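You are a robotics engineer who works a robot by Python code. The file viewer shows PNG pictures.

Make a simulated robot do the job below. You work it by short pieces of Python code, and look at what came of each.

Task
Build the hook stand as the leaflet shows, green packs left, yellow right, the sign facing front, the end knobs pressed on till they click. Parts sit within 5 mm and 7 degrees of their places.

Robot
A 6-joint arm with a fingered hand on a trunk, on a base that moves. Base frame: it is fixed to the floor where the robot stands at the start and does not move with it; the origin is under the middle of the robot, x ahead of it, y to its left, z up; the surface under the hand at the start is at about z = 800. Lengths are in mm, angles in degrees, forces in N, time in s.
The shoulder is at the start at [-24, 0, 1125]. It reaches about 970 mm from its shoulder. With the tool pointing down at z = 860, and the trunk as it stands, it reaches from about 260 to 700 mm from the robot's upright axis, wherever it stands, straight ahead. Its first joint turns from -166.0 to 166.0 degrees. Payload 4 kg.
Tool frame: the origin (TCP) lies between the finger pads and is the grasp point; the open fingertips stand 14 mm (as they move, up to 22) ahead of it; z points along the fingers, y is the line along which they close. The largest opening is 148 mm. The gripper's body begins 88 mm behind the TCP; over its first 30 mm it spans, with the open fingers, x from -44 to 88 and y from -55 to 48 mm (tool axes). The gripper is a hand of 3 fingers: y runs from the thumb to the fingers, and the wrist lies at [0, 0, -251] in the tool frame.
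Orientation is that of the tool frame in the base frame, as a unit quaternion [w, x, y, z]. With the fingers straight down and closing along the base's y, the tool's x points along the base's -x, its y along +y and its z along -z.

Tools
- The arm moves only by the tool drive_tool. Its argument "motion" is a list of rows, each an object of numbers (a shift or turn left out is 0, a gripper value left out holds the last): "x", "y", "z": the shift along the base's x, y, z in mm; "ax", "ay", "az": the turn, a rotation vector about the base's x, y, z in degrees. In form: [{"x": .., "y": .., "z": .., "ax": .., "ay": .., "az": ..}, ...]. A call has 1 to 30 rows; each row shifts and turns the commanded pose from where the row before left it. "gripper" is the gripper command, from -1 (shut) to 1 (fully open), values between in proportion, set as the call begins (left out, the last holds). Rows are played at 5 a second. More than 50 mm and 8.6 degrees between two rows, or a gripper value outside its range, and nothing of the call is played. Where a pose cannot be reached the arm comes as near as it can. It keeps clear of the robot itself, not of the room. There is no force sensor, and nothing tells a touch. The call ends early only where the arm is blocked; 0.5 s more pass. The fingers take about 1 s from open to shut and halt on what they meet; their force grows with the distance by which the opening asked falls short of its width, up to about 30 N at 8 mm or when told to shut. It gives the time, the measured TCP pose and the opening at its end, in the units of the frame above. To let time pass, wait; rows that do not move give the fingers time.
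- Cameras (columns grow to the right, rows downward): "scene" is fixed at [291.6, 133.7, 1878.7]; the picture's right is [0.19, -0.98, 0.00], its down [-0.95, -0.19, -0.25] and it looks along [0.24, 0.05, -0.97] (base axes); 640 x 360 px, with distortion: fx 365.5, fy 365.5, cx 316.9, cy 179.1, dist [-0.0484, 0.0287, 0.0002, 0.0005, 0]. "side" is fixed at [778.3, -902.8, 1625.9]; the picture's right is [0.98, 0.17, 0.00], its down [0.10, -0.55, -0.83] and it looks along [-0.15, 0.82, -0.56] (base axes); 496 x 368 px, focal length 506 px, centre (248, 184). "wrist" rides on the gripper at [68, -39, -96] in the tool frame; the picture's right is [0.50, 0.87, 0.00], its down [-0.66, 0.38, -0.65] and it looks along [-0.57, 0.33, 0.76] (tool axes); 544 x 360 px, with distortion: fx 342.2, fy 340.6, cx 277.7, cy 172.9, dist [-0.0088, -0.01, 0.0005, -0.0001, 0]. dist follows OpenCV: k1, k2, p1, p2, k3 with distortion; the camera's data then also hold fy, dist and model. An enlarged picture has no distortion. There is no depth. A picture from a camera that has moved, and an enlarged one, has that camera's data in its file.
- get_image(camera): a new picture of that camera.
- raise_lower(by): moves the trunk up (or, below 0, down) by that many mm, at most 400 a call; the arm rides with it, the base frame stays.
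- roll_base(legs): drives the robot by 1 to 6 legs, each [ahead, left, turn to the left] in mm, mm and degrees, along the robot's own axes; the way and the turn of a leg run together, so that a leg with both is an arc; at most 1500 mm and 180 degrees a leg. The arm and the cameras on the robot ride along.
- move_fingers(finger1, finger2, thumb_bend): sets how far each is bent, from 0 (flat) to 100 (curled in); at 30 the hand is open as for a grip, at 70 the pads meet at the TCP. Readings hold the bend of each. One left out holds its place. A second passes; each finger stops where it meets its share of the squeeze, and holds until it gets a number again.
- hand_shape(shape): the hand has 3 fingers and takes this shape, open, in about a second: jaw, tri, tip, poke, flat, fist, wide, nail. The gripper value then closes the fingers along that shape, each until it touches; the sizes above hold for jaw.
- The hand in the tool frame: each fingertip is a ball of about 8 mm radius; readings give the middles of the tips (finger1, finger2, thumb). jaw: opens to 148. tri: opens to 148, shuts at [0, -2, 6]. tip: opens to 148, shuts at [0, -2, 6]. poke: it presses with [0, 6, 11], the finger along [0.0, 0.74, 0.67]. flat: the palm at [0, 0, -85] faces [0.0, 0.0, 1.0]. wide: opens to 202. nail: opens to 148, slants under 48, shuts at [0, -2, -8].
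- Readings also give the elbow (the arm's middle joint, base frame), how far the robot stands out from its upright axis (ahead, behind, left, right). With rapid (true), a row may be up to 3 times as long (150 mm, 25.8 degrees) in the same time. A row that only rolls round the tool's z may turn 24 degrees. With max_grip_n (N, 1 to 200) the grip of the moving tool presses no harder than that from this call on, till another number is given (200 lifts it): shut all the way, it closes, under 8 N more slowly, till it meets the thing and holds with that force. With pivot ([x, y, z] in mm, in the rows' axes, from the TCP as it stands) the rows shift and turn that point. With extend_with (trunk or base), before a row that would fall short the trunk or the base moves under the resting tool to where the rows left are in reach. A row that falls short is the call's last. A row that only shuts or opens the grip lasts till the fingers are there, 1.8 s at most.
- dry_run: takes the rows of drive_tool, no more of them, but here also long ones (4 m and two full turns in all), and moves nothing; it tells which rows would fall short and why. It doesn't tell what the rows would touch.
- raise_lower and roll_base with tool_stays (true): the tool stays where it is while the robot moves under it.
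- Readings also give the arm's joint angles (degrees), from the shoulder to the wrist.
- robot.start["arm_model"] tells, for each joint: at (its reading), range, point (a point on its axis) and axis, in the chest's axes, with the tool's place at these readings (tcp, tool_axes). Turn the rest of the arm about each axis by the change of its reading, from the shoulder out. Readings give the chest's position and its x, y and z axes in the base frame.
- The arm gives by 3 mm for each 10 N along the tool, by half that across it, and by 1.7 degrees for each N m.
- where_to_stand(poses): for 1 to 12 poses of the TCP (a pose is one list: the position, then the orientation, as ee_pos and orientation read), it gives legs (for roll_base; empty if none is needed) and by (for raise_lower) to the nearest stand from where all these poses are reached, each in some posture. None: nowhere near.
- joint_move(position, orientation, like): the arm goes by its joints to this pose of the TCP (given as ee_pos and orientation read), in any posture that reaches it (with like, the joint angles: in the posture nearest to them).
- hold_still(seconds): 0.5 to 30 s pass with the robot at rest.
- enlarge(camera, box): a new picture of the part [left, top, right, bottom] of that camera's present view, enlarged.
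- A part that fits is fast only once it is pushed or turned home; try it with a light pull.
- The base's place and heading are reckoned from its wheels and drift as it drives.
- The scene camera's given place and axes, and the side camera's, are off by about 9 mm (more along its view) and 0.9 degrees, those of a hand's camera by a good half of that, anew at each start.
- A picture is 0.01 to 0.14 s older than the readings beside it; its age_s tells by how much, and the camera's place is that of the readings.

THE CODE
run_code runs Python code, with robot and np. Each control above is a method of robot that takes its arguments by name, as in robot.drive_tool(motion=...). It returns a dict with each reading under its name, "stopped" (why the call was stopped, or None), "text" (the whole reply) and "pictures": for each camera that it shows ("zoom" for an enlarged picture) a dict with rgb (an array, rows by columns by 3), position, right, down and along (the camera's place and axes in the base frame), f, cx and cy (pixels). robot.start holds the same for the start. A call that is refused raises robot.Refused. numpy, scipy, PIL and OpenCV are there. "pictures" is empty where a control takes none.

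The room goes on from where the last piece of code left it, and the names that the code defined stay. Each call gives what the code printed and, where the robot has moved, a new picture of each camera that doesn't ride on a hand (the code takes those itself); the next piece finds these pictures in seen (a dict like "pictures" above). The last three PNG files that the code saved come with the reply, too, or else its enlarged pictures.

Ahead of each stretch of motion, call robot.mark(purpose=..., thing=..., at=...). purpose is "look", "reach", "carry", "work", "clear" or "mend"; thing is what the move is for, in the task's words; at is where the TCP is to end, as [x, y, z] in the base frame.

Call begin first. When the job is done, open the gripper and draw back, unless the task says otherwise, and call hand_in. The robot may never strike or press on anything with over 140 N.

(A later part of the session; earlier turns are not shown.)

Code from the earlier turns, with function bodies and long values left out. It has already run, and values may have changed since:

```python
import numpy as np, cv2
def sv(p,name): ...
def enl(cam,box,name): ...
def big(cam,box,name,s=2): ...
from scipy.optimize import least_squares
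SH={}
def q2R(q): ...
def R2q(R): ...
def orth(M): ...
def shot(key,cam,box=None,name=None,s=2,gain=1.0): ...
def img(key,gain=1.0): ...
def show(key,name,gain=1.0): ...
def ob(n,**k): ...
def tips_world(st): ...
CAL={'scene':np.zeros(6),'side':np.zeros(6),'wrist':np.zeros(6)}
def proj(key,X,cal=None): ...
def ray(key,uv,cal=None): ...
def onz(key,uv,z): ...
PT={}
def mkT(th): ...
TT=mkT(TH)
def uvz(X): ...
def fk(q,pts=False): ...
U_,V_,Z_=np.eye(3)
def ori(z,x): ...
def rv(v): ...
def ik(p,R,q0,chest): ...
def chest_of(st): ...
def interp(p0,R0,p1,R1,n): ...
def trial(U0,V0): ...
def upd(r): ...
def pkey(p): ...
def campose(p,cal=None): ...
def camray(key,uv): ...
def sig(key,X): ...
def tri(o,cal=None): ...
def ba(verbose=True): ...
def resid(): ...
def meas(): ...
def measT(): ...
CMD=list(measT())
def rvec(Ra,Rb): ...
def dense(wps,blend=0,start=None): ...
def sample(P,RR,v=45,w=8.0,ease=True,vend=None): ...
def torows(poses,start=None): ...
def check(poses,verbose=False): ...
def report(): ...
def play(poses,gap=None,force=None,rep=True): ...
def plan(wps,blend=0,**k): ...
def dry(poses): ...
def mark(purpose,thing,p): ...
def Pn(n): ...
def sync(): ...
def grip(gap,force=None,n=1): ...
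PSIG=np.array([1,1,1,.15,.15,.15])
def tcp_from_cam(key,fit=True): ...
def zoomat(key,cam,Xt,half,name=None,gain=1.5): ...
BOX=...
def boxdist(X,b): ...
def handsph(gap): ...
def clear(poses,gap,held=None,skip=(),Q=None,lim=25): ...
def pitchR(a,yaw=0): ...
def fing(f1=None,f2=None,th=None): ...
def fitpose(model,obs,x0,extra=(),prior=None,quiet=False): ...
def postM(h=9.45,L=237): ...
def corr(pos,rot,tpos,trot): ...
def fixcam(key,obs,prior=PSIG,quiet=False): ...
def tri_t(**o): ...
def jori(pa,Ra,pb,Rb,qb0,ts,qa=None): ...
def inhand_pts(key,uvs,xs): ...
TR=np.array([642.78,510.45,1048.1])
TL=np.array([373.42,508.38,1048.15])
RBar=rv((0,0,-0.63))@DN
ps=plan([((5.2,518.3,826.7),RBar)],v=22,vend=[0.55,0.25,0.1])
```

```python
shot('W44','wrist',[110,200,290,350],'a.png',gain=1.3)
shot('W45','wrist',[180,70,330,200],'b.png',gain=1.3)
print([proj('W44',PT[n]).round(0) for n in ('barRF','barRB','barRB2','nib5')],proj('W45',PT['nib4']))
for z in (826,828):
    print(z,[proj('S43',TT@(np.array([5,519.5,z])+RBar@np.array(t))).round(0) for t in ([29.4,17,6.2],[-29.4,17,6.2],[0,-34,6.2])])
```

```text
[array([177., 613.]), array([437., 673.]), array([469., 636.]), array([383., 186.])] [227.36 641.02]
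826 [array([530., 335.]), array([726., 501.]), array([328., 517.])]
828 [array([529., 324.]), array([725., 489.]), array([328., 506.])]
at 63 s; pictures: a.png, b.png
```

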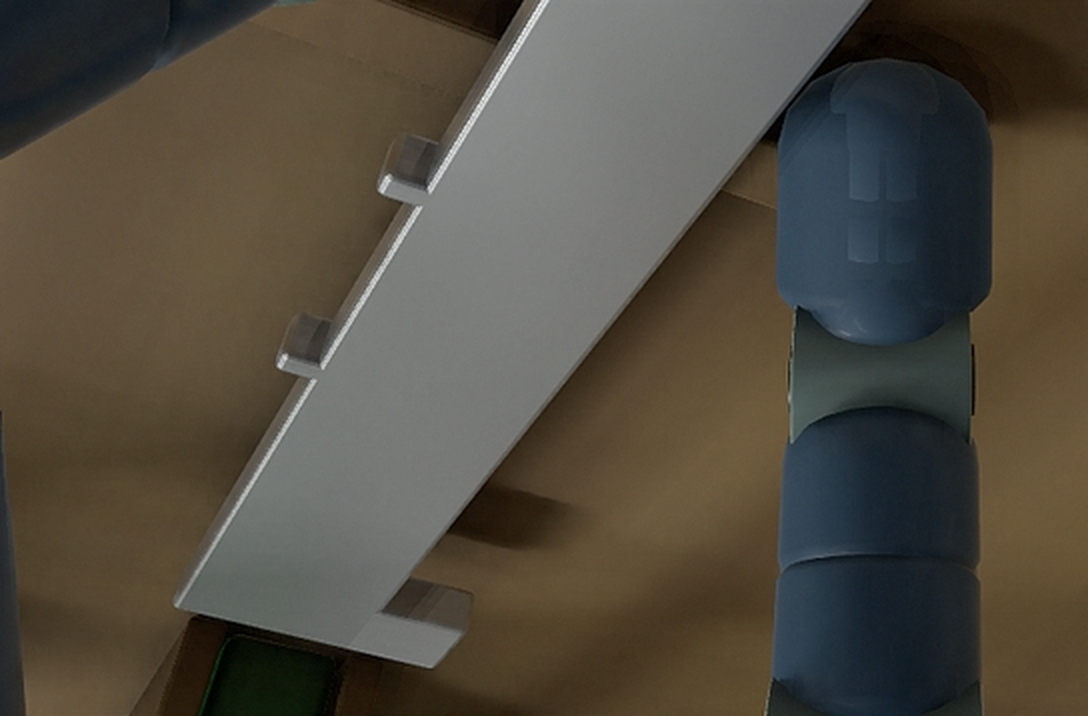

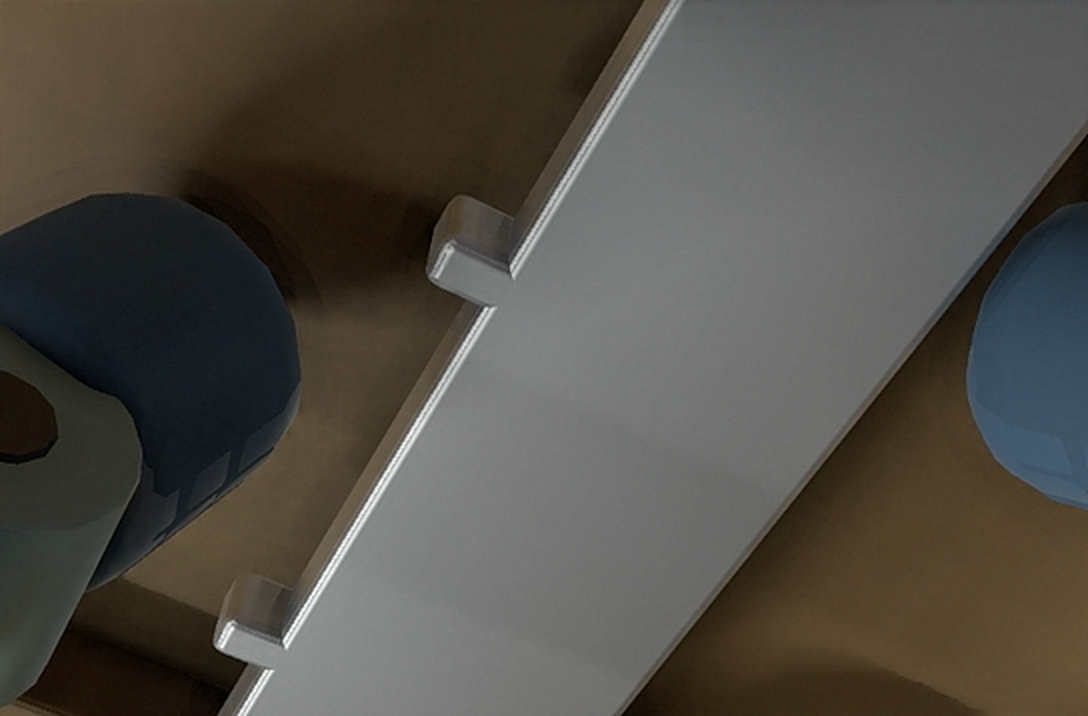

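```python
def fixcam2(obs,prior=PSIG):
    pk=pkey(SH[obs[0][0]])
    def res(d):
        CAL['pose'][pk]=d; r=[]
        for key,X,uv in obs:
            X=TT@np.array(X,float); c,dd=ray(key,uv); r+=list(np.cross(X-c,dd)/0.25)
        return np.r_[r,d/prior]
    s=least_squares(res,np.zeros(6),loss='soft_l1',f_scale=2); CAL['pose'][pk]=s.x
    print('camfix',s.x,[(np.array(uv)-proj(key,TT@np.array(X,float))).round(1).tolist() for key,X,uv in obs])
    t=tcp_from_cam(obs[0][0])[0]; print('TCP fit',t,'fit-CMD',t-CMD[0]); return t
t=fixcam2([('W44',Pn('barRF'),(174,608)),('W44',Pn('barRB'),(433,669)),('W44',Pn('barRB2'),(467,632)),('W44',Pn('nib5'),(382,185)),('W45',Pn('nib4'),(222,639))])
dz=826.5-(0.6*t[2]+0.4*827.3); print('dz',dz)
play([(CMD[0]+[0.5,-1.5,np.clip(dz,-1.5,1.5)],CMD[1])])
fing(62.5,62.5,64.5)
shot('W46','wrist',None,'a.png',gain=1.4)
```

```text
camfix [ 0.34 -0.1  -0.43 -0.08  0.02 -0.07] [[-0.6, -1.2], [-0.9, 0.0], [1.1, -0.2], [1.4, 1.8], [-1.3, -0.0]]
TCP fit [  4.63 519.3  826.46] fit-CMD [-0.57  1.   -0.24]
dz -0.2944790302444744
t 63.7 stopped None TCP [  6.13 516.9  826.5 ] err [0.43 0.1  0.09] rot err [-0.32 -0.13 -0.18] gap 51.9 tips [[28.6, 16.5, 5.8], [-28.6, 17.1, 6.1], [0.3, -33.7, 6.1]] q [-59.3, 39.9, 0.0, 109.9, -14.3, 27.4, 26.1]
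t 65.0 stopped None TCP [  6.05 516.55 826.9 ] err [ 0.35 -0.25  0.49] rot err [-0.36 -0.02 -0.18] gap 25.8 tips [[20.5, 12.1, 6.1], [-19.7, 13.4, 7.4], [0.1, -21.8, 8.1]] q [-59.3, 39.8, 0.0, 109.9, -14.1, 27.5, 26.0]
bend [61.0, 61.0, 64.0]
at 65 s; pictures: scene, side, a.png
```

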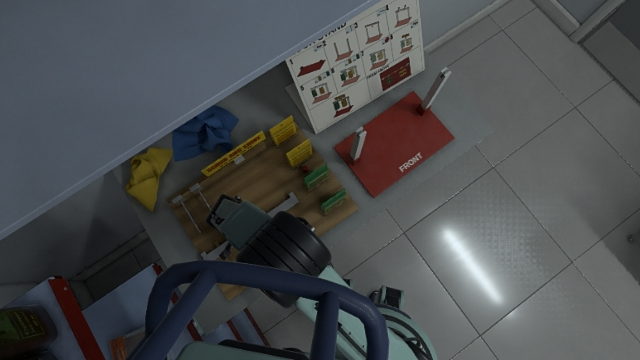

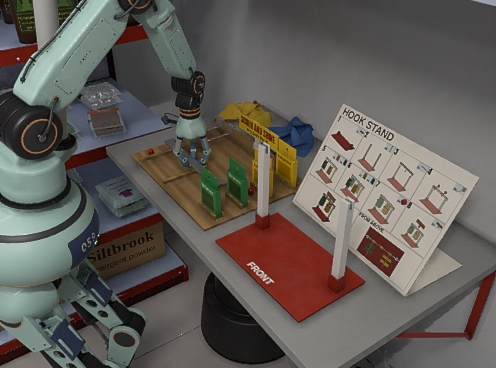

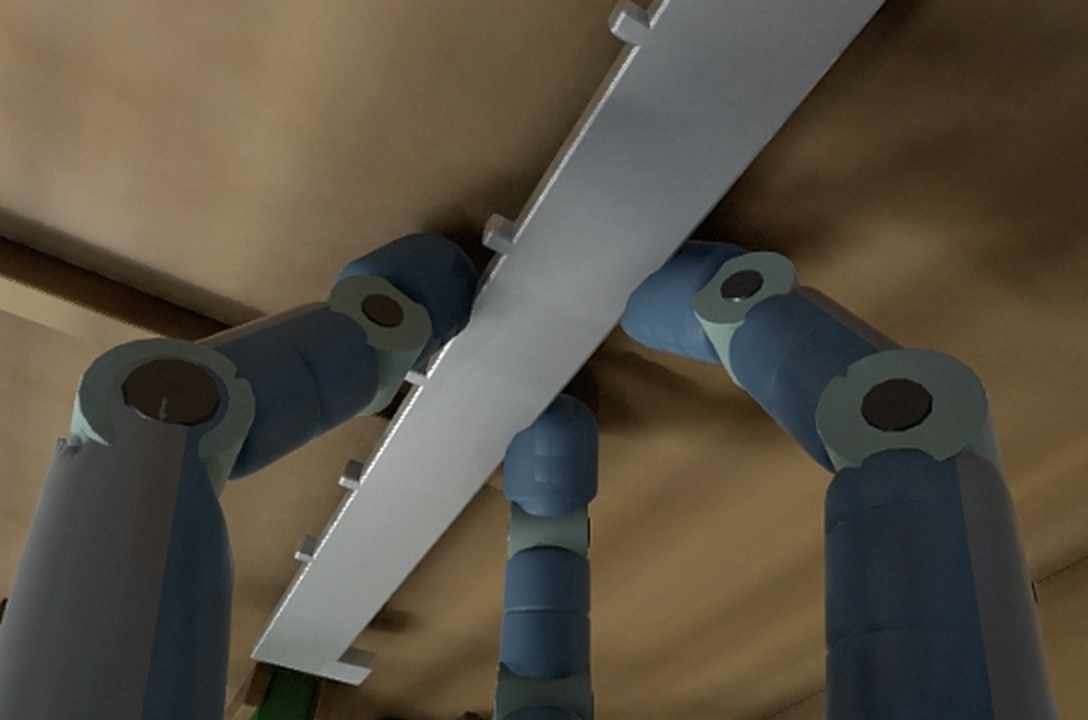

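```python
mark('carry','cross bar',(508,503,1036))
play(plan([(CMD[0]+[0,0,8],CMD[1]),(CMD[0]+[0,0,45],CMD[1])],v=14,vend=[0.6]))
shot('W47','wrist',None,'a.png',gain=1.4)
BOX.pop('bar')
barH=np.array([(x,y,7,5) for x in np.linspace(-155,155,21) for y in (-14,5)]+[(x,17,7,5) for x in (-153,153)])
YB=np.degrees(np.arctan2(*(TR-TL)[[1,0]])); RBp=rv((0,0,YB))@ori(V_,U_); MID=(TL+TR)/2
tgt=MID+[0,0,12+12+12]-RBp@np.array([0,-4.5,7]); print(tgt,YB)
pa=CMD[0]+[0,-5,70]; pb=tgt+[-15,-50,40]
mid=jori(pa,RBar,pb,RBp,[17,35,0,117,116,82,20],[.15,.3,.45,.6,.75,.9]); 
for m in mid: print(m[0].round(0),'z',m[1][:,2],'x',m[1][:,0])
```

```text
t 66.5 stopped None TCP [  4.88 517.92 869.7 ] err [-0.82  1.12 -1.71] rot err [-0.21 -0.08 -0.18] gap 25.8 tips [[20.8, 13.3, 5.6], [-19.9, 14.8, 6.2], [-0.1, -22.2, 5.7]] q [-60.1, 34.3, 0.0, 110.5, -12.3, 32.3, 24.6]
[ 508.15  502.42 1079.62] 0.44030267631980474
qa [-61.  26.   0. 111. -10.  40.  23.] qb [ 23.  26.   0. 124. 110.  84.  23.] 0.0
[ 57. 472. 931.] z [-0.19 -0.18 -0.97] x [-0.89  0.45  0.09]
[ 86. 453. 940.] z [-0.46 -0.19 -0.87] x [-0.58  0.8   0.13]
[116. 462. 964.] z [-0.7  -0.01 -0.72] x [-0.15  0.98  0.13]
[173. 490. 999.] z [-0.78  0.32 -0.53] x [0.32 0.94 0.11]
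[ 269.  511. 1042.] z [-0.65  0.69 -0.33] x [0.71 0.7  0.07]
[ 400.  495. 1088.] z [-0.3   0.94 -0.13] x [0.95 0.31 0.03]
at 66 s; pictures: scene, side, a.png
```

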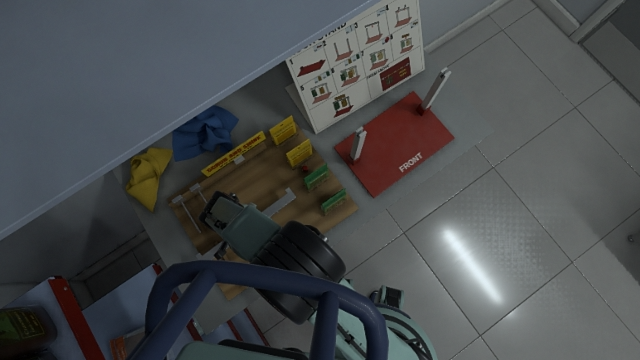

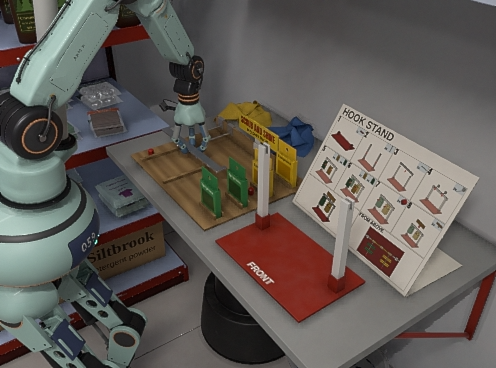

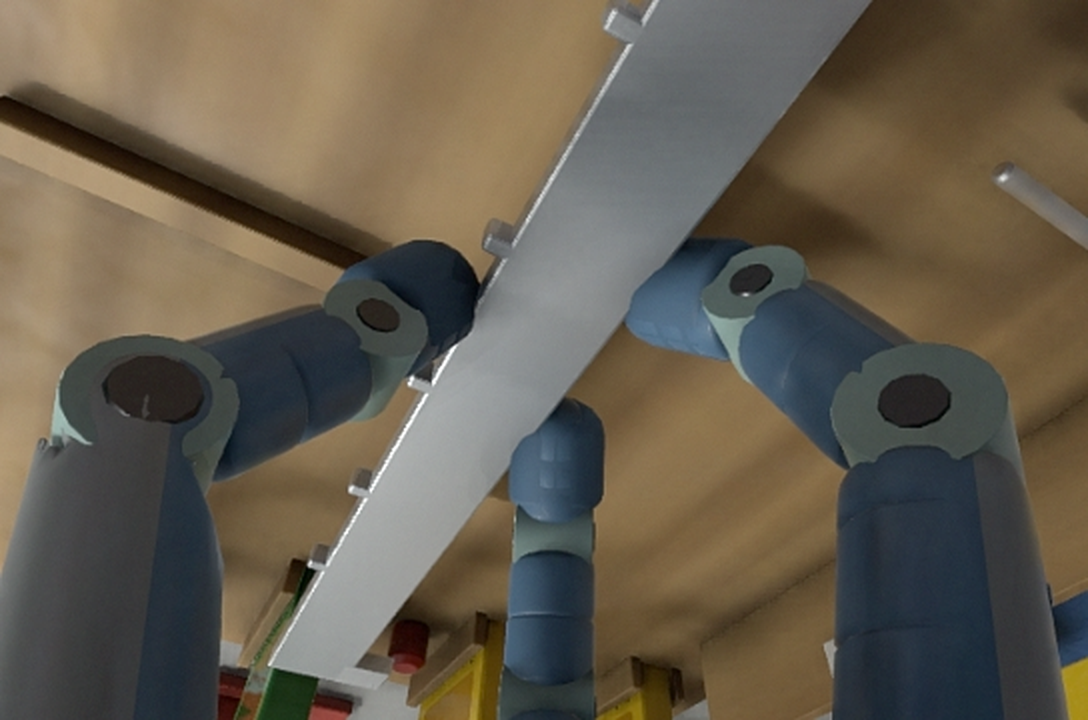

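```python
tgt=MID+[0,0,12+12+8]-RBp@np.array([0,-4,7]); pb=tgt+[-15,-40,45]
wp=[(pa,RBar)]+[(np.array(p,float),m[1]) for m,p in zip(mid,((55,490,990),(90,475,1025),(130,470,1060),(185,475,1095),(275,480,1120),(395,472,1130)))]+[(pb,RBp),(tgt+[0,0,15],RBp),(tgt,RBp)]
ps=plan(wp,blend=30,w=8.0,vend=[0.55,0.25,0.08]); Q=check(ps); clear(ps,35,barH,Q=Q,lim=50)
print(len(ps))
d=robot.dry_run(motion=torows(ps[:30]))['text']; print(d)
d2=robot.dry_run(motion=torows(ps[1::2]+[ps[-1]]))['text']; print(d2)
```

```text
rows 30 ik err 0.0 end q [ 17.  34.   0. 117. 115.  82.  21.] max dq [4. 5. 0. 4. 7. 6. 2.] min|q6| 34.0
clearance (mm,row) {('held', 'G2'): (29, 2), ('held', 'G1'): (25, 4), ('held', 'postR'): (8, 29), ('held', 'postL'): (8, 29)}
30
every row is in reach
fingertips at the last pose, as now bent (base frame): [[734.0, 4.0, 1063.0], [704.0, 32.0, 1061.0], [719.0, 18.0, 1098.0]]
every row is in reach
fingertips at the last pose, as now bent (base frame): [[734.0, 4.0, 1063.0], [705.0, 32.0, 1061.0], [719.0, 18.0, 1098.0]]
at 66 s; pictures: scene, side
```

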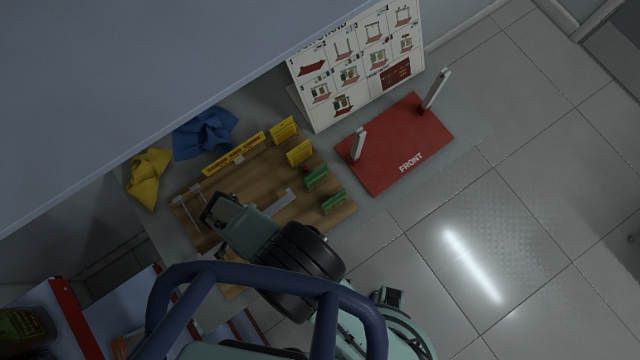

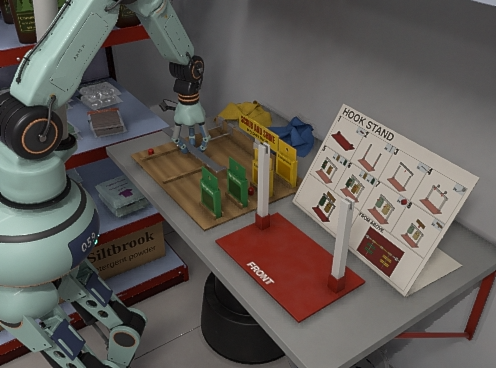

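```python
tgt=MID+[0,0,12+12+18]-RBp@np.array([0,-4,7]); pb=tgt+[-15,-40,38]
wp=[(pa,RBar)]+[(np.array(p,float),m[1]) for m,p in zip(mid,((55,490,1000),(90,475,1035),(130,470,1065),(185,475,1095),(275,480,1120),(395,472,1130)))]+[(pb,RBp),(tgt+[0,0,12],RBp),(tgt,RBp)]
ps=plan(wp,blend=30,w=8.0,vend=[0.55,0.25,0.08]); Q=check(ps); clear(ps,35,barH,Q=Q,lim=50)
play(ps)
shot('B1w','wrist',None,'a.png',gain=1.4)
zoomat('B1sL','side',(368,508,1058),24,'b.png',gain=1.2); zoomat('B1sR','side',(648,510,1058),26,'c.png',gain=1.2)
```

```text
rows 30 ik err 0.0 end q [ 17.  33.   0. 117. 115.  82.  22.] max dq [4. 5. 0. 3. 7. 6. 2.] min|q6| 34.0
clearance (mm,row) {('held', 'G2'): (30, 2), ('held', 'G1'): (32, 4), ('held', 'postR'): (17, 29), ('held', 'postL'): (17, 29)}
t 72.8 stopped None TCP [ 509.16  504.75 1085.5 ] err [ 1.    2.33 -0.62] rot err [0.26 0.02 0.44] gap 25.8 tips [[20.7, 13.5, 5.9], [-19.3, 15.1, 6.0], [0.6, -20.9, 5.1]] q [17.2, 33.0, 0.0, 116.3, 114.7, 82.2, 22.3]
at 73 s; pictures: scene, side, a.png, b.png, c.png
```

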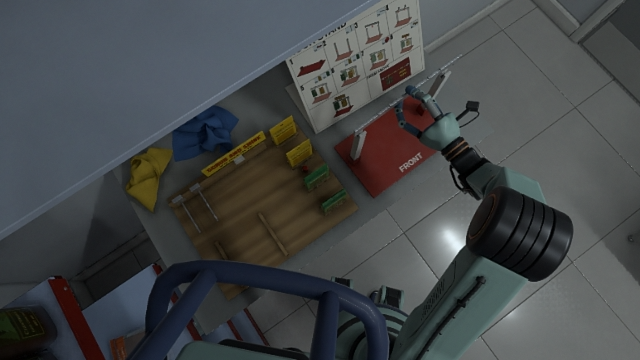

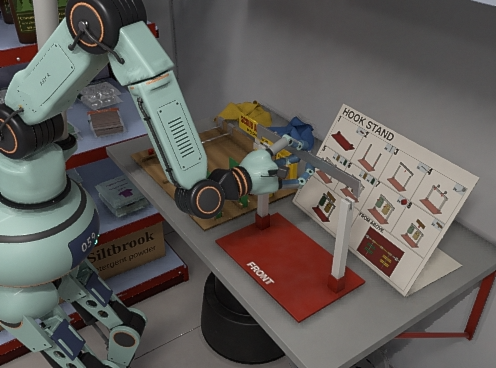

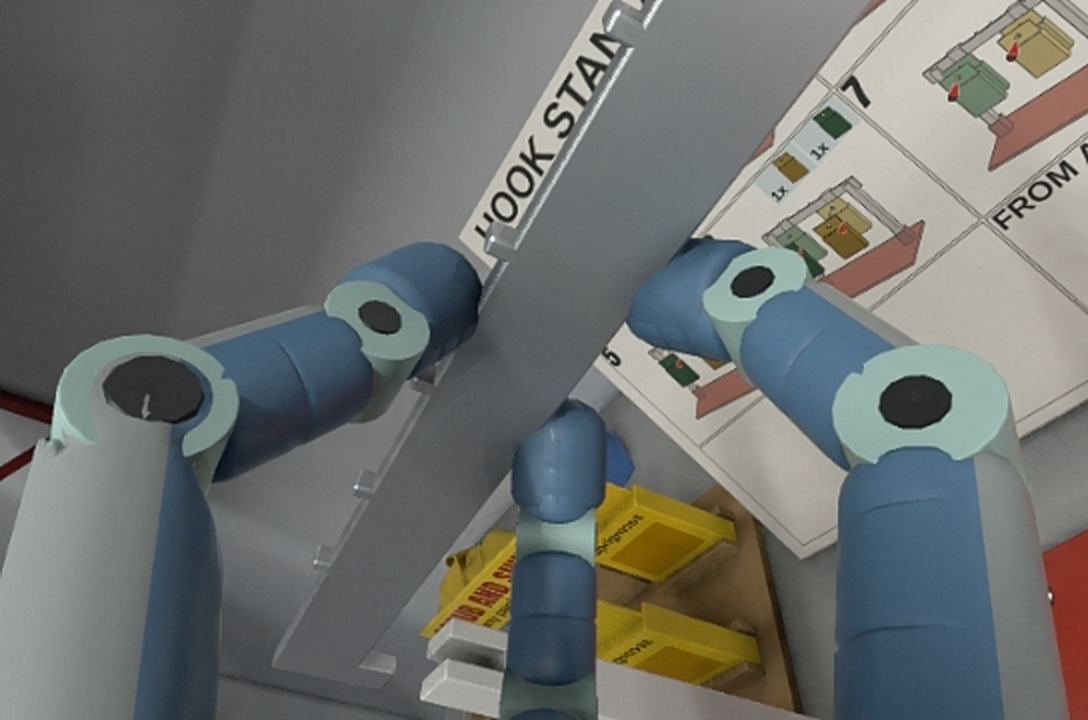

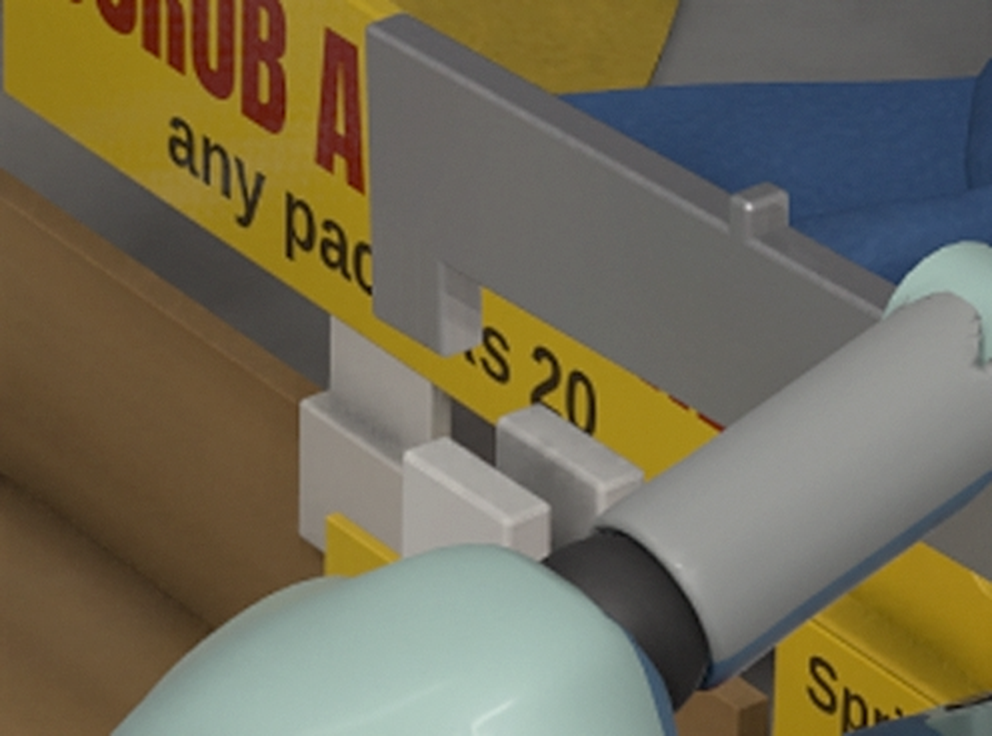

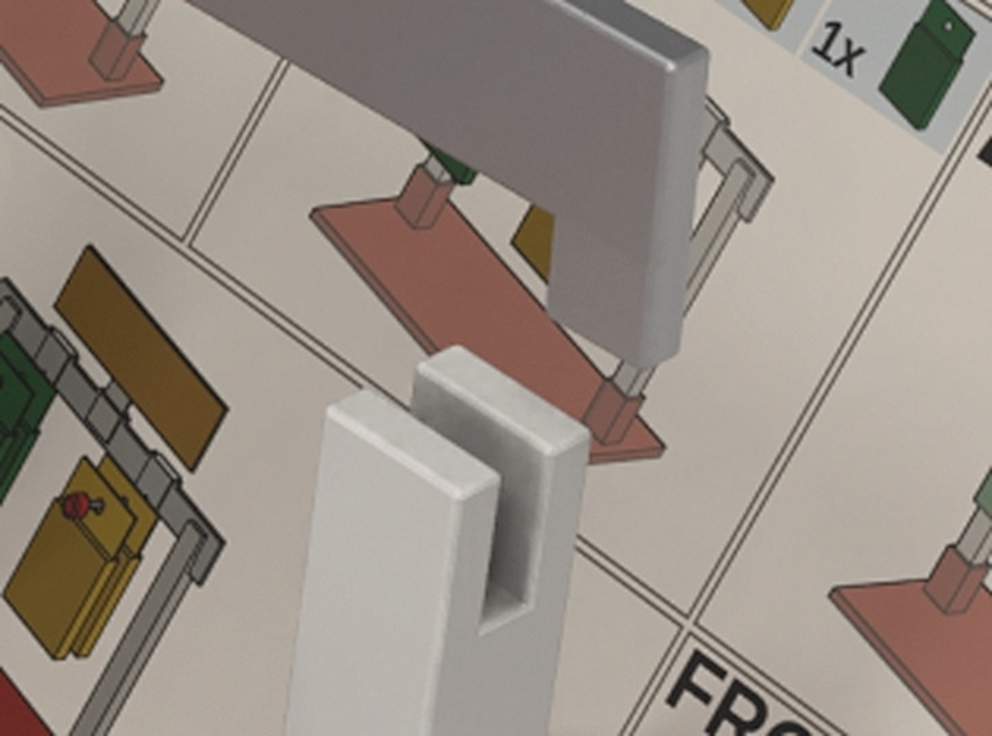

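```python
zoomat('B1cL','scene',(368,508,1065),24,'a.png',gain=1.5); zoomat('B1cR','scene',(648,510,1065),24,'b.png',gain=1.5)
```

```text
at 73 s; pictures: a.png, b.png
```

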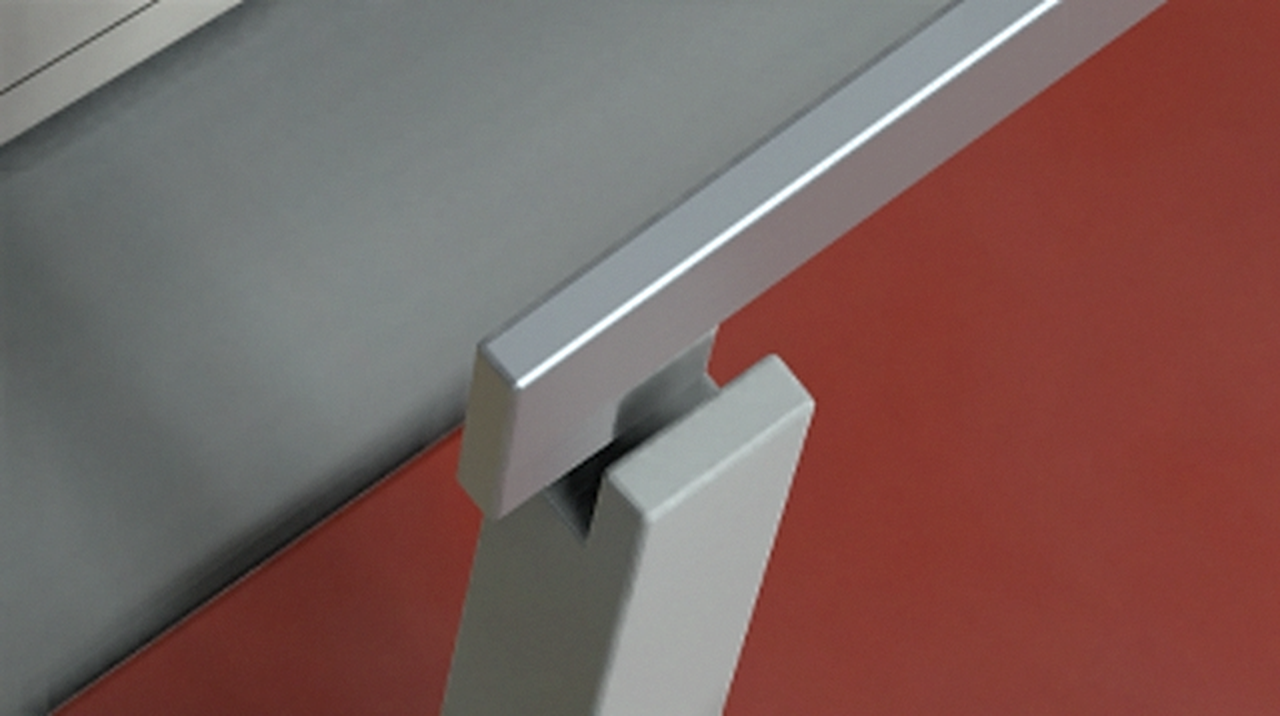

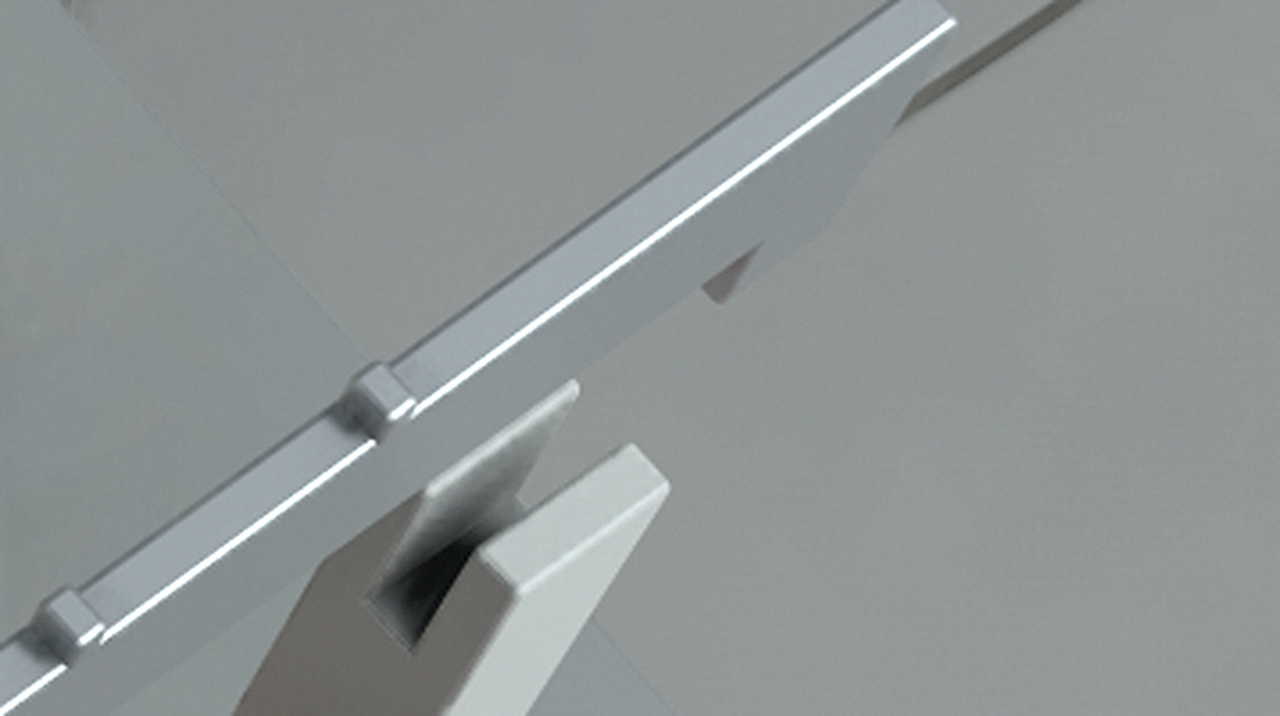

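```python
def barM(HL=158.7,HI=145.8,t=6.0,W=24.0,tab=12.1):
    M={}
    for s,sg in (('L',-1),('R',1)):
        for f,fg in (('F',-1),('B',1)):
            M[s+'t'+f]=(sg*HL,fg*t/2,W); M[s+'b'+f]=(sg*HL,fg*t/2,-tab); M[s+'i'+f]=(sg*HI,fg*t/2,-tab); M[s+'c'+f]=(sg*HI,fg*t/2,0)
    return M
o=[('B1sL','LtF',(366,27)),('B1sL','LtB',(402,11)),('B1sL','LbF',(373,316)),('B1sL','LiF',(443,358)),('B1sL','LiB',(482,343)),('B1sL','LcF',(440,262)),
('B1sR','RtF',(671,71)),('B1sR','RtB',(710,48)),('B1sR','RbF',(641,370)),('B1sR','RbB',(680,352)),('B1sR','RiF',(546,313)),('B1sR','RcF',(556,213)),
('B1cL','LtF',(519,389)),('B1cL','LtB',(479,345)),('B1cL','LbF',(495,521)),('B1cL','LbB',(456,478)),('B1cR','RtF',(958,21)),('B1cR','RiF',(721,305)),('B1cR','RiB',(700,286)),('B1cR','RcF',(762,242))]
xb=fitpose(barM,o,[508,510,1078,0,0,0],[158.7,145.8,6,24,12.1])
def topM(h=9.65): return {a+b:(su*h,sv*h,0) for a,sv in (('F',-1),('B',1)) for b,su in (('L',-1),('R',1))}
pri=lambda x:np.r_[x[3:5]/0.1,(x[5]-0.5)/1]
xl=fitpose(topM,[('B1sL','FL',(402,455)),('B1sL','FR',(508,522)),('B1sL','BL',(537,403)),('B1cL','FL',(646,523)),('B1cL','FR',(816,403))],[373,508,1048,0,0,0],prior=pri)
xr=fitpose(topM,[('B1sR','FL',(326,413)),('B1sR','FR',(457,502)),('B1sR','BR',(591,432)),('B1sR','BL',(458,344)),('B1cR','FL',(517,596)),('B1cR','FR',(671,486))],[642,510,1048,0,0,0],prior=pri)
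TL,TR=xl[:3],xr[:3]; MID=(TL+TR)/2; YB=np.degrees(np.arctan2(*(TR-TL)[[1,0]])); print(MID,YB,np.linalg.norm(TR-TL))
```

```text
pos [ 508.83  508.5  1076.41] rot [ 0.94 -2.21  0.61] extra [159.33 145.85   5.25  23.8   12.02] sd [0.05 0.06 0.13 0.17 0.02 0.02 0.07 0.1  0.11 0.16 0.14]
[('B1sL', 'LtF', [4.0, -1.0]), ('B1sL', 'LtB', [2.0, -3.0]), ('B1sL', 'LbF', [3.0, 0.0]), ('B1sL', 'LiF', [1.0, -0.0]), ('B1sL', 'LiB', [3.0, -1.0]), ('B1sL', 'LcF', [0.0, -0.0]), ('B1sR', 'RtF', [0.0, 1.0]), ('B1sR', 'RtB', [2.0, -4.0]), ('B1sR', 'RbF', [0.0, -1.0]), ('B1sR', 'RbB', [2.0, -1.0]), ('B1sR', 'RiF', [3.0, -0.0]), ('B1sR', 'RcF', [4.0, -1.0]), ('B1cL', 'LtF', [3.0, 3.0]), ('B1cL', 'LtB', [0.0, 5.0]), ('B1cL', 'LbF', [1.0, 3.0]), ('B1cL', 'LbB', [-3.0, 5.0]), ('B1cR', 'RtF', [-4.0, 4.0]), ('B1cR', 'RiF', [-1.0, 4.0]), ('B1cR', 'RiB', [15.0, 25.0]), ('B1cR', 'RcF', [-1.0, 7.0])]
pos [ 373.48  508.35 1048.56] rot [ 0.03 -0.    0.51] extra [] sd [0.1  0.1  0.12 0.1  0.1  0.37]
[('B1sL', 'FL', [2.0, 1.0]), ('B1sL', 'FR', [4.0, -1.0]), ('B1sL', 'BL', [1.0, -2.0]), ('B1cL', 'FL', [-1.0, 4.0]), ('B1cL', 'FR', [1.0, 3.0])]
pos [ 643.1   510.73 1047.96] rot [ 0.07 -0.    0.48] extra [] sd [0.08 0.08 0.12 0.11 0.1  0.31]
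[('B1sR', 'FL', [2.0, 2.0]), ('B1sR', 'FR', [-0.0, 2.0]), ('B1sR', 'BR', [0.0, -4.0]), ('B1sR', 'BL', [2.0, -5.0]), ('B1cR', 'FL', [-1.0, 3.0]), ('B1cR', 'FR', [1.0, 2.0])]
[ 508.29  509.54 1048.26] 0.5060426012460562 269.6298899204457
at 73 s; pictures: none, as the robot has not moved
```

```python
t=corr(xb[:3],xb[3:6],MID+[0,0,15],(0,0,YB))
ps=plan([t],v=6,w=1.0,ease=False); ps+=[ps[-1]]
play(ps)
def barshots(tag,z=1050):
    zoomat(tag+'cL','scene',(366,508,z+5),20,gain=1.5); zoomat(tag+'cR','scene',(650,510,z+8),22,gain=1.5)
    zoomat(tag+'sR','side',(650,510,z),24,'c.png',gain=1.2)
    show(tag+'cL','a.png',1.5); show(tag+'cR','b.png',1.5)
barshots('B2')
```

```text
t 73.7 stopped None TCP [ 509.71  504.17 1074.  ] err [1.75 0.56 0.99] rot err [ 0.12 -0.18 -0.14] gap 25.8 tips [[20.7, 13.5, 5.9], [-19.3, 15.1, 6.0], [0.6, -20.9, 5.1]] q [17.1, 33.8, 0.0, 116.5, 115.0, 81.4, 23.3]
at 74 s; pictures: scene, side, c.png, a.png, b.png
```

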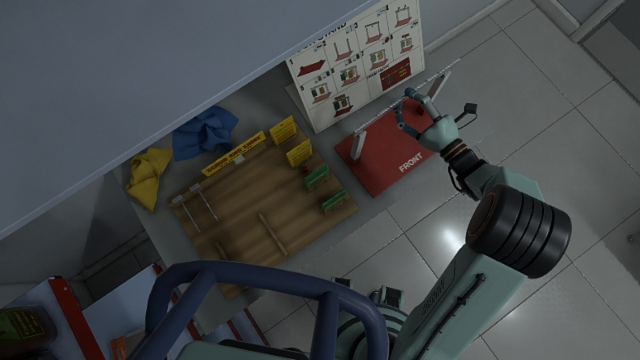

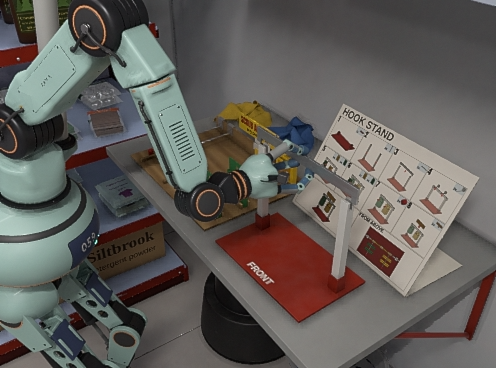

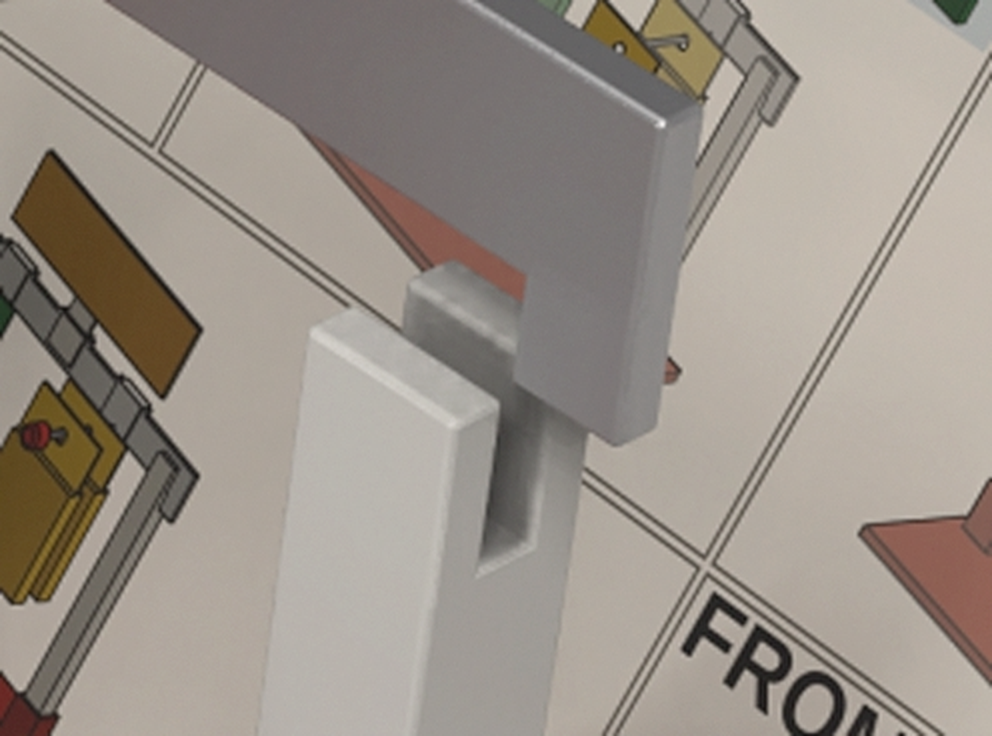

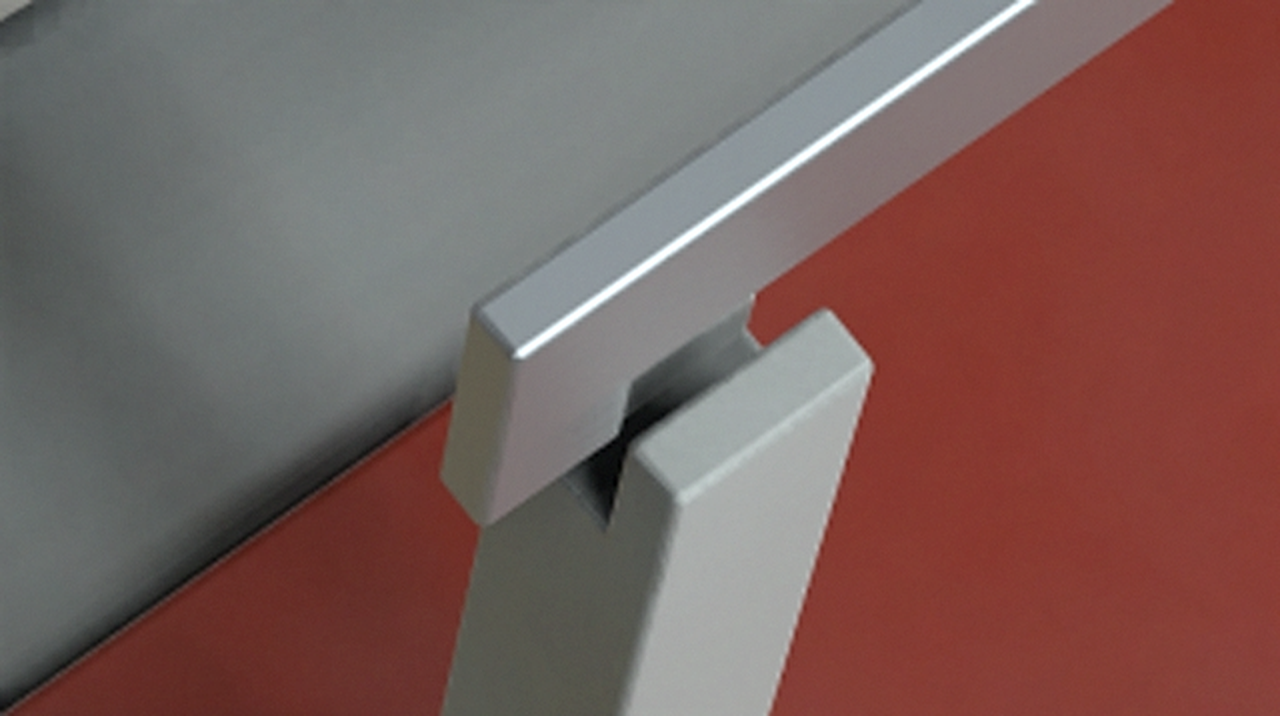

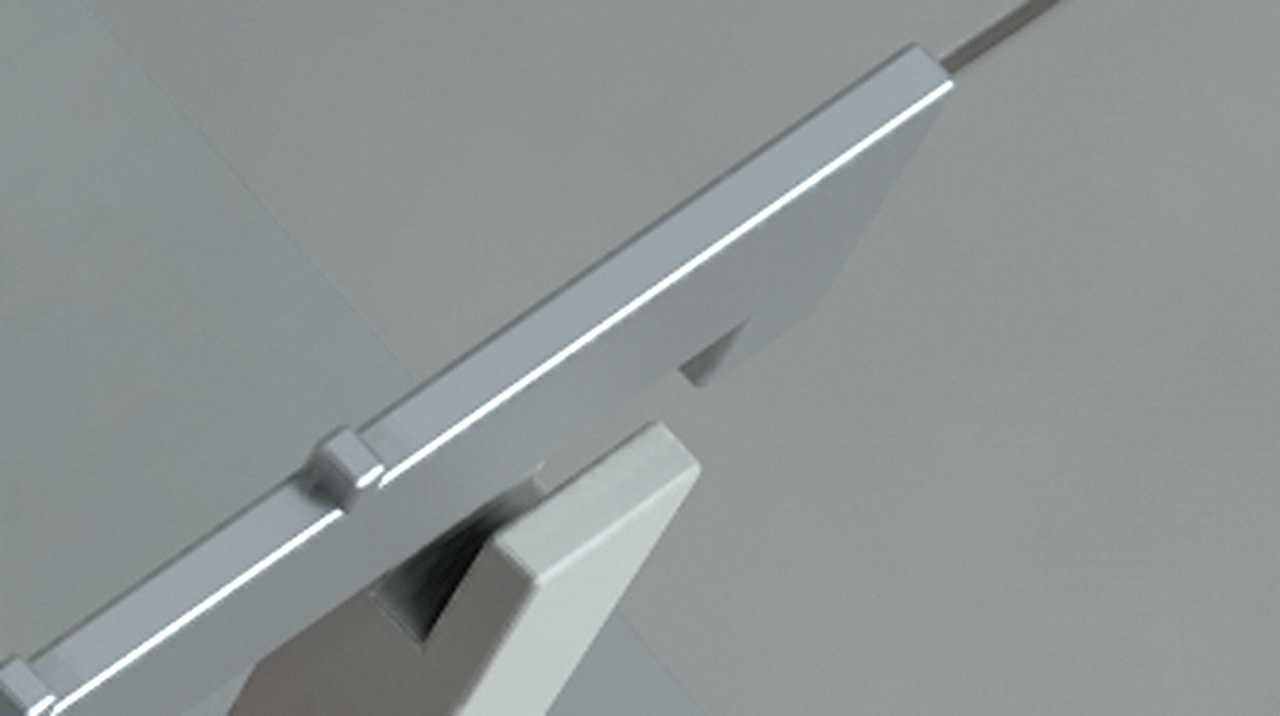

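```python
zoomat('B2sL','side',(366,508,1055),22,'a.png',gain=1.2)
shot('B2w','wrist',[125,275,265,360],'b.png',gain=1.5)
```

```text
at 74 s; pictures: a.png, b.png
```

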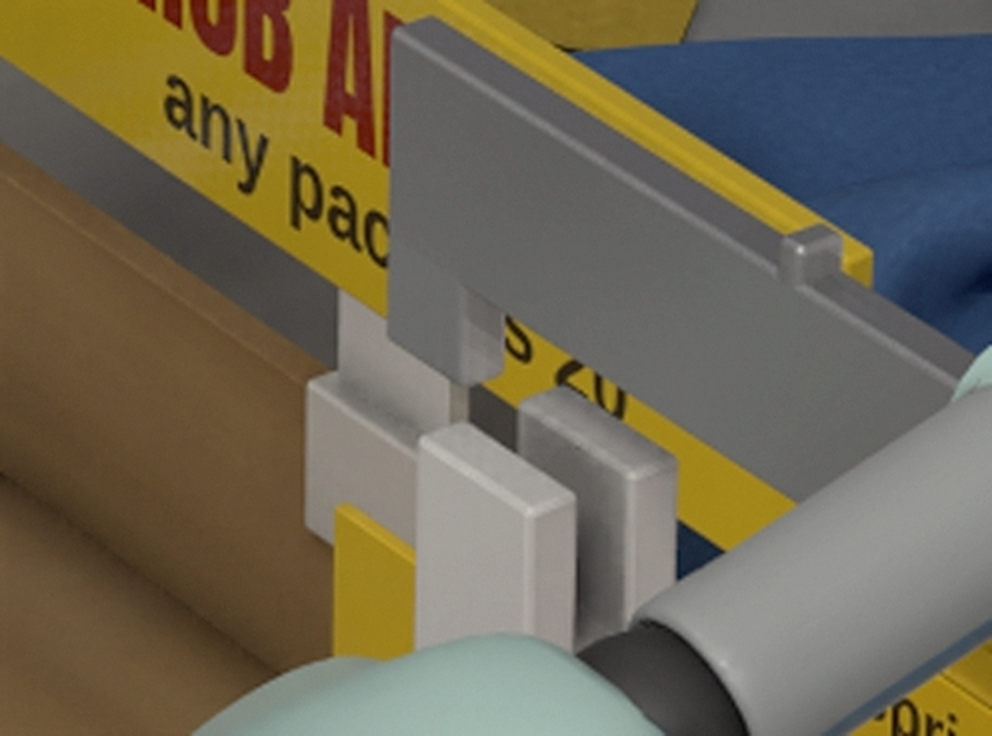

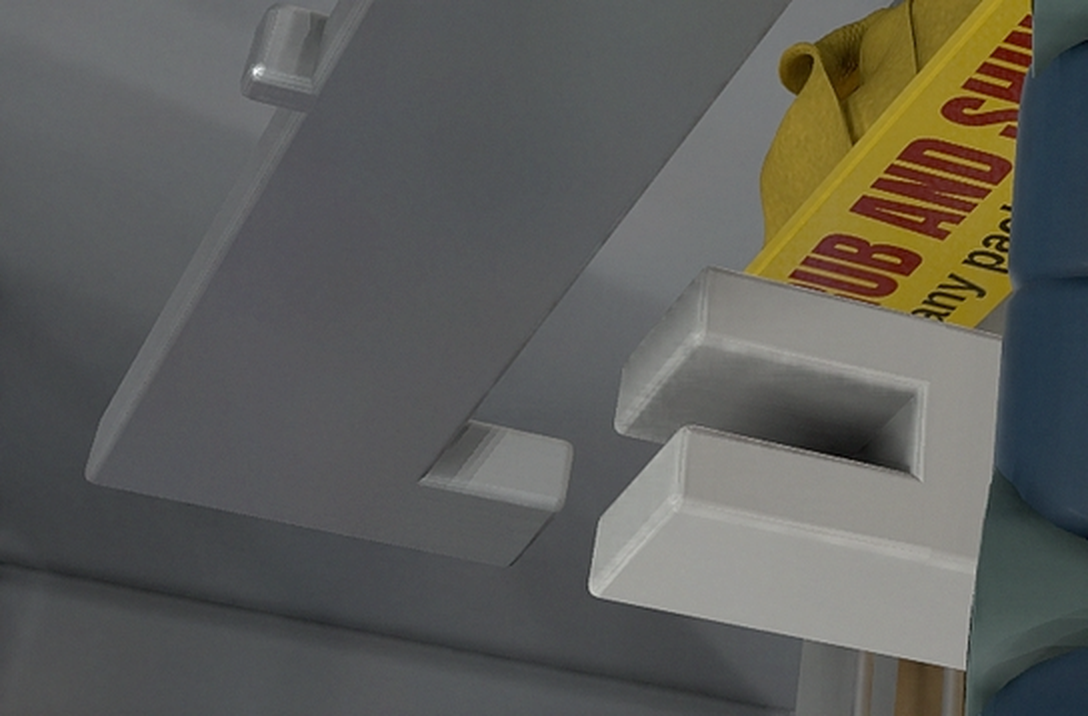

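```python
BM=lambda:barM(159.3,145.85,5.5,23.8,12.0)
o=[('B2sL','LtF',(393,33)),('B2sL','LtB',(434,14)),('B2sL','LbF',(387,339)),('B2sL','LiF',(461,389)),('B2sL','LiB',(503,372)),('B2sL','LcF',(461,286)),
('B2sR','RtF',(661,126)),('B2sR','RtB',(704,101)),('B2sR','RbF',(615,449)),('B2sR','RbB',(658,427)),('B2sR','RiF',(513,382)),('B2sR','RcF',(527,274)),
('B2cL','LtF',(518,360)),('B2cL','LtB',(474,308)),('B2cL','LbF',(482,528)),('B2cL','LbB',(439,478)),('B2cL','LiF',(619,433)),('B2cR','RtF',(956,85)),('B2cR','RtB',(915,41)),('B2cR','RiF',(700,390)),('B2cR','RcF',(749,318))]
xb=fitpose(BM,o,[508,510,1063,0,0,0])
def ends(xb):
    R=rv(xb[3:6])
    for nm,T_,s in (('L',TL,-1),('R',TR,1)):
        X=xb[:3]+R@np.array([s*134.8,0,0]); print(nm,'bar edge - post top',X-T_)
ends(xb)
```

```text
pos [ 508.72  508.27 1064.38] rot [ 0.07 -0.2   0.15] extra [] sd [0.04 0.04 0.05 0.14 0.02 0.02]
[('B2sL', 'LtF', [7.0, 0.0]), ('B2sL', 'LtB', [5.0, -5.0]), ('B2sL', 'LbF', [4.0, 0.0]), ('B2sL', 'LiF', [1.0, -0.0]), ('B2sL', 'LiB', [1.0, -2.0]), ('B2sL', 'LcF', [-0.0, -1.0]), ('B2sR', 'RtF', [1.0, -3.0]), ('B2sR', 'RtB', [1.0, -8.0]), ('B2sR', 'RbF', [1.0, 1.0]), ('B2sR', 'RbB', [2.0, -1.0]), ('B2sR', 'RiF', [3.0, 3.0]), ('B2sR', 'RcF', [3.0, -0.0]), ('B2cL', 'LtF', [2.0, 1.0]), ('B2cL', 'LtB', [2.0, 5.0]), ('B2cL', 'LbF', [-1.0, 4.0]), ('B2cL', 'LbB', [-1.0, 8.0]), ('B2cL', 'LiF', [-2.0, 5.0]), ('B2cR', 'RtF', [-2.0, 2.0]), ('B2cR', 'RtB', [-1.0, 4.0]), ('B2cR', 'RiF', [0.0, 3.0]), ('B2cR', 'RcF', [4.0, 3.0])]
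L bar edge - post top [ 0.43 -0.43 15.34]
R bar edge - post top [ 0.41 -2.11 16.9 ]
at 74 s; pictures: none, as the robot has not moved
```

```python
t=corr(xb[:3],xb[3:6],MID+[0,0,14.5],(0,0,YB)); t2=(t[0]+[0,0,-6],t[1]); t3=(t[0]+[0,0,-12],t[1])
play([t,t2,t3,t3])
barshots('B3',1045)
```

```text
t 74.7 stopped None TCP [ 508.4   505.83 1059.6 ] err [0.81 0.93 0.21] rot err [0.14 0.21 0.09] gap 25.8 tips [[20.7, 13.5, 5.9], [-19.3, 15.1, 6.0], [0.6, -20.9, 5.1]] q [16.9, 35.9, 0.0, 115.8, 114.8, 82.0, 22.6]
at 75 s; pictures: scene, side, c.png, a.png, b.png
```

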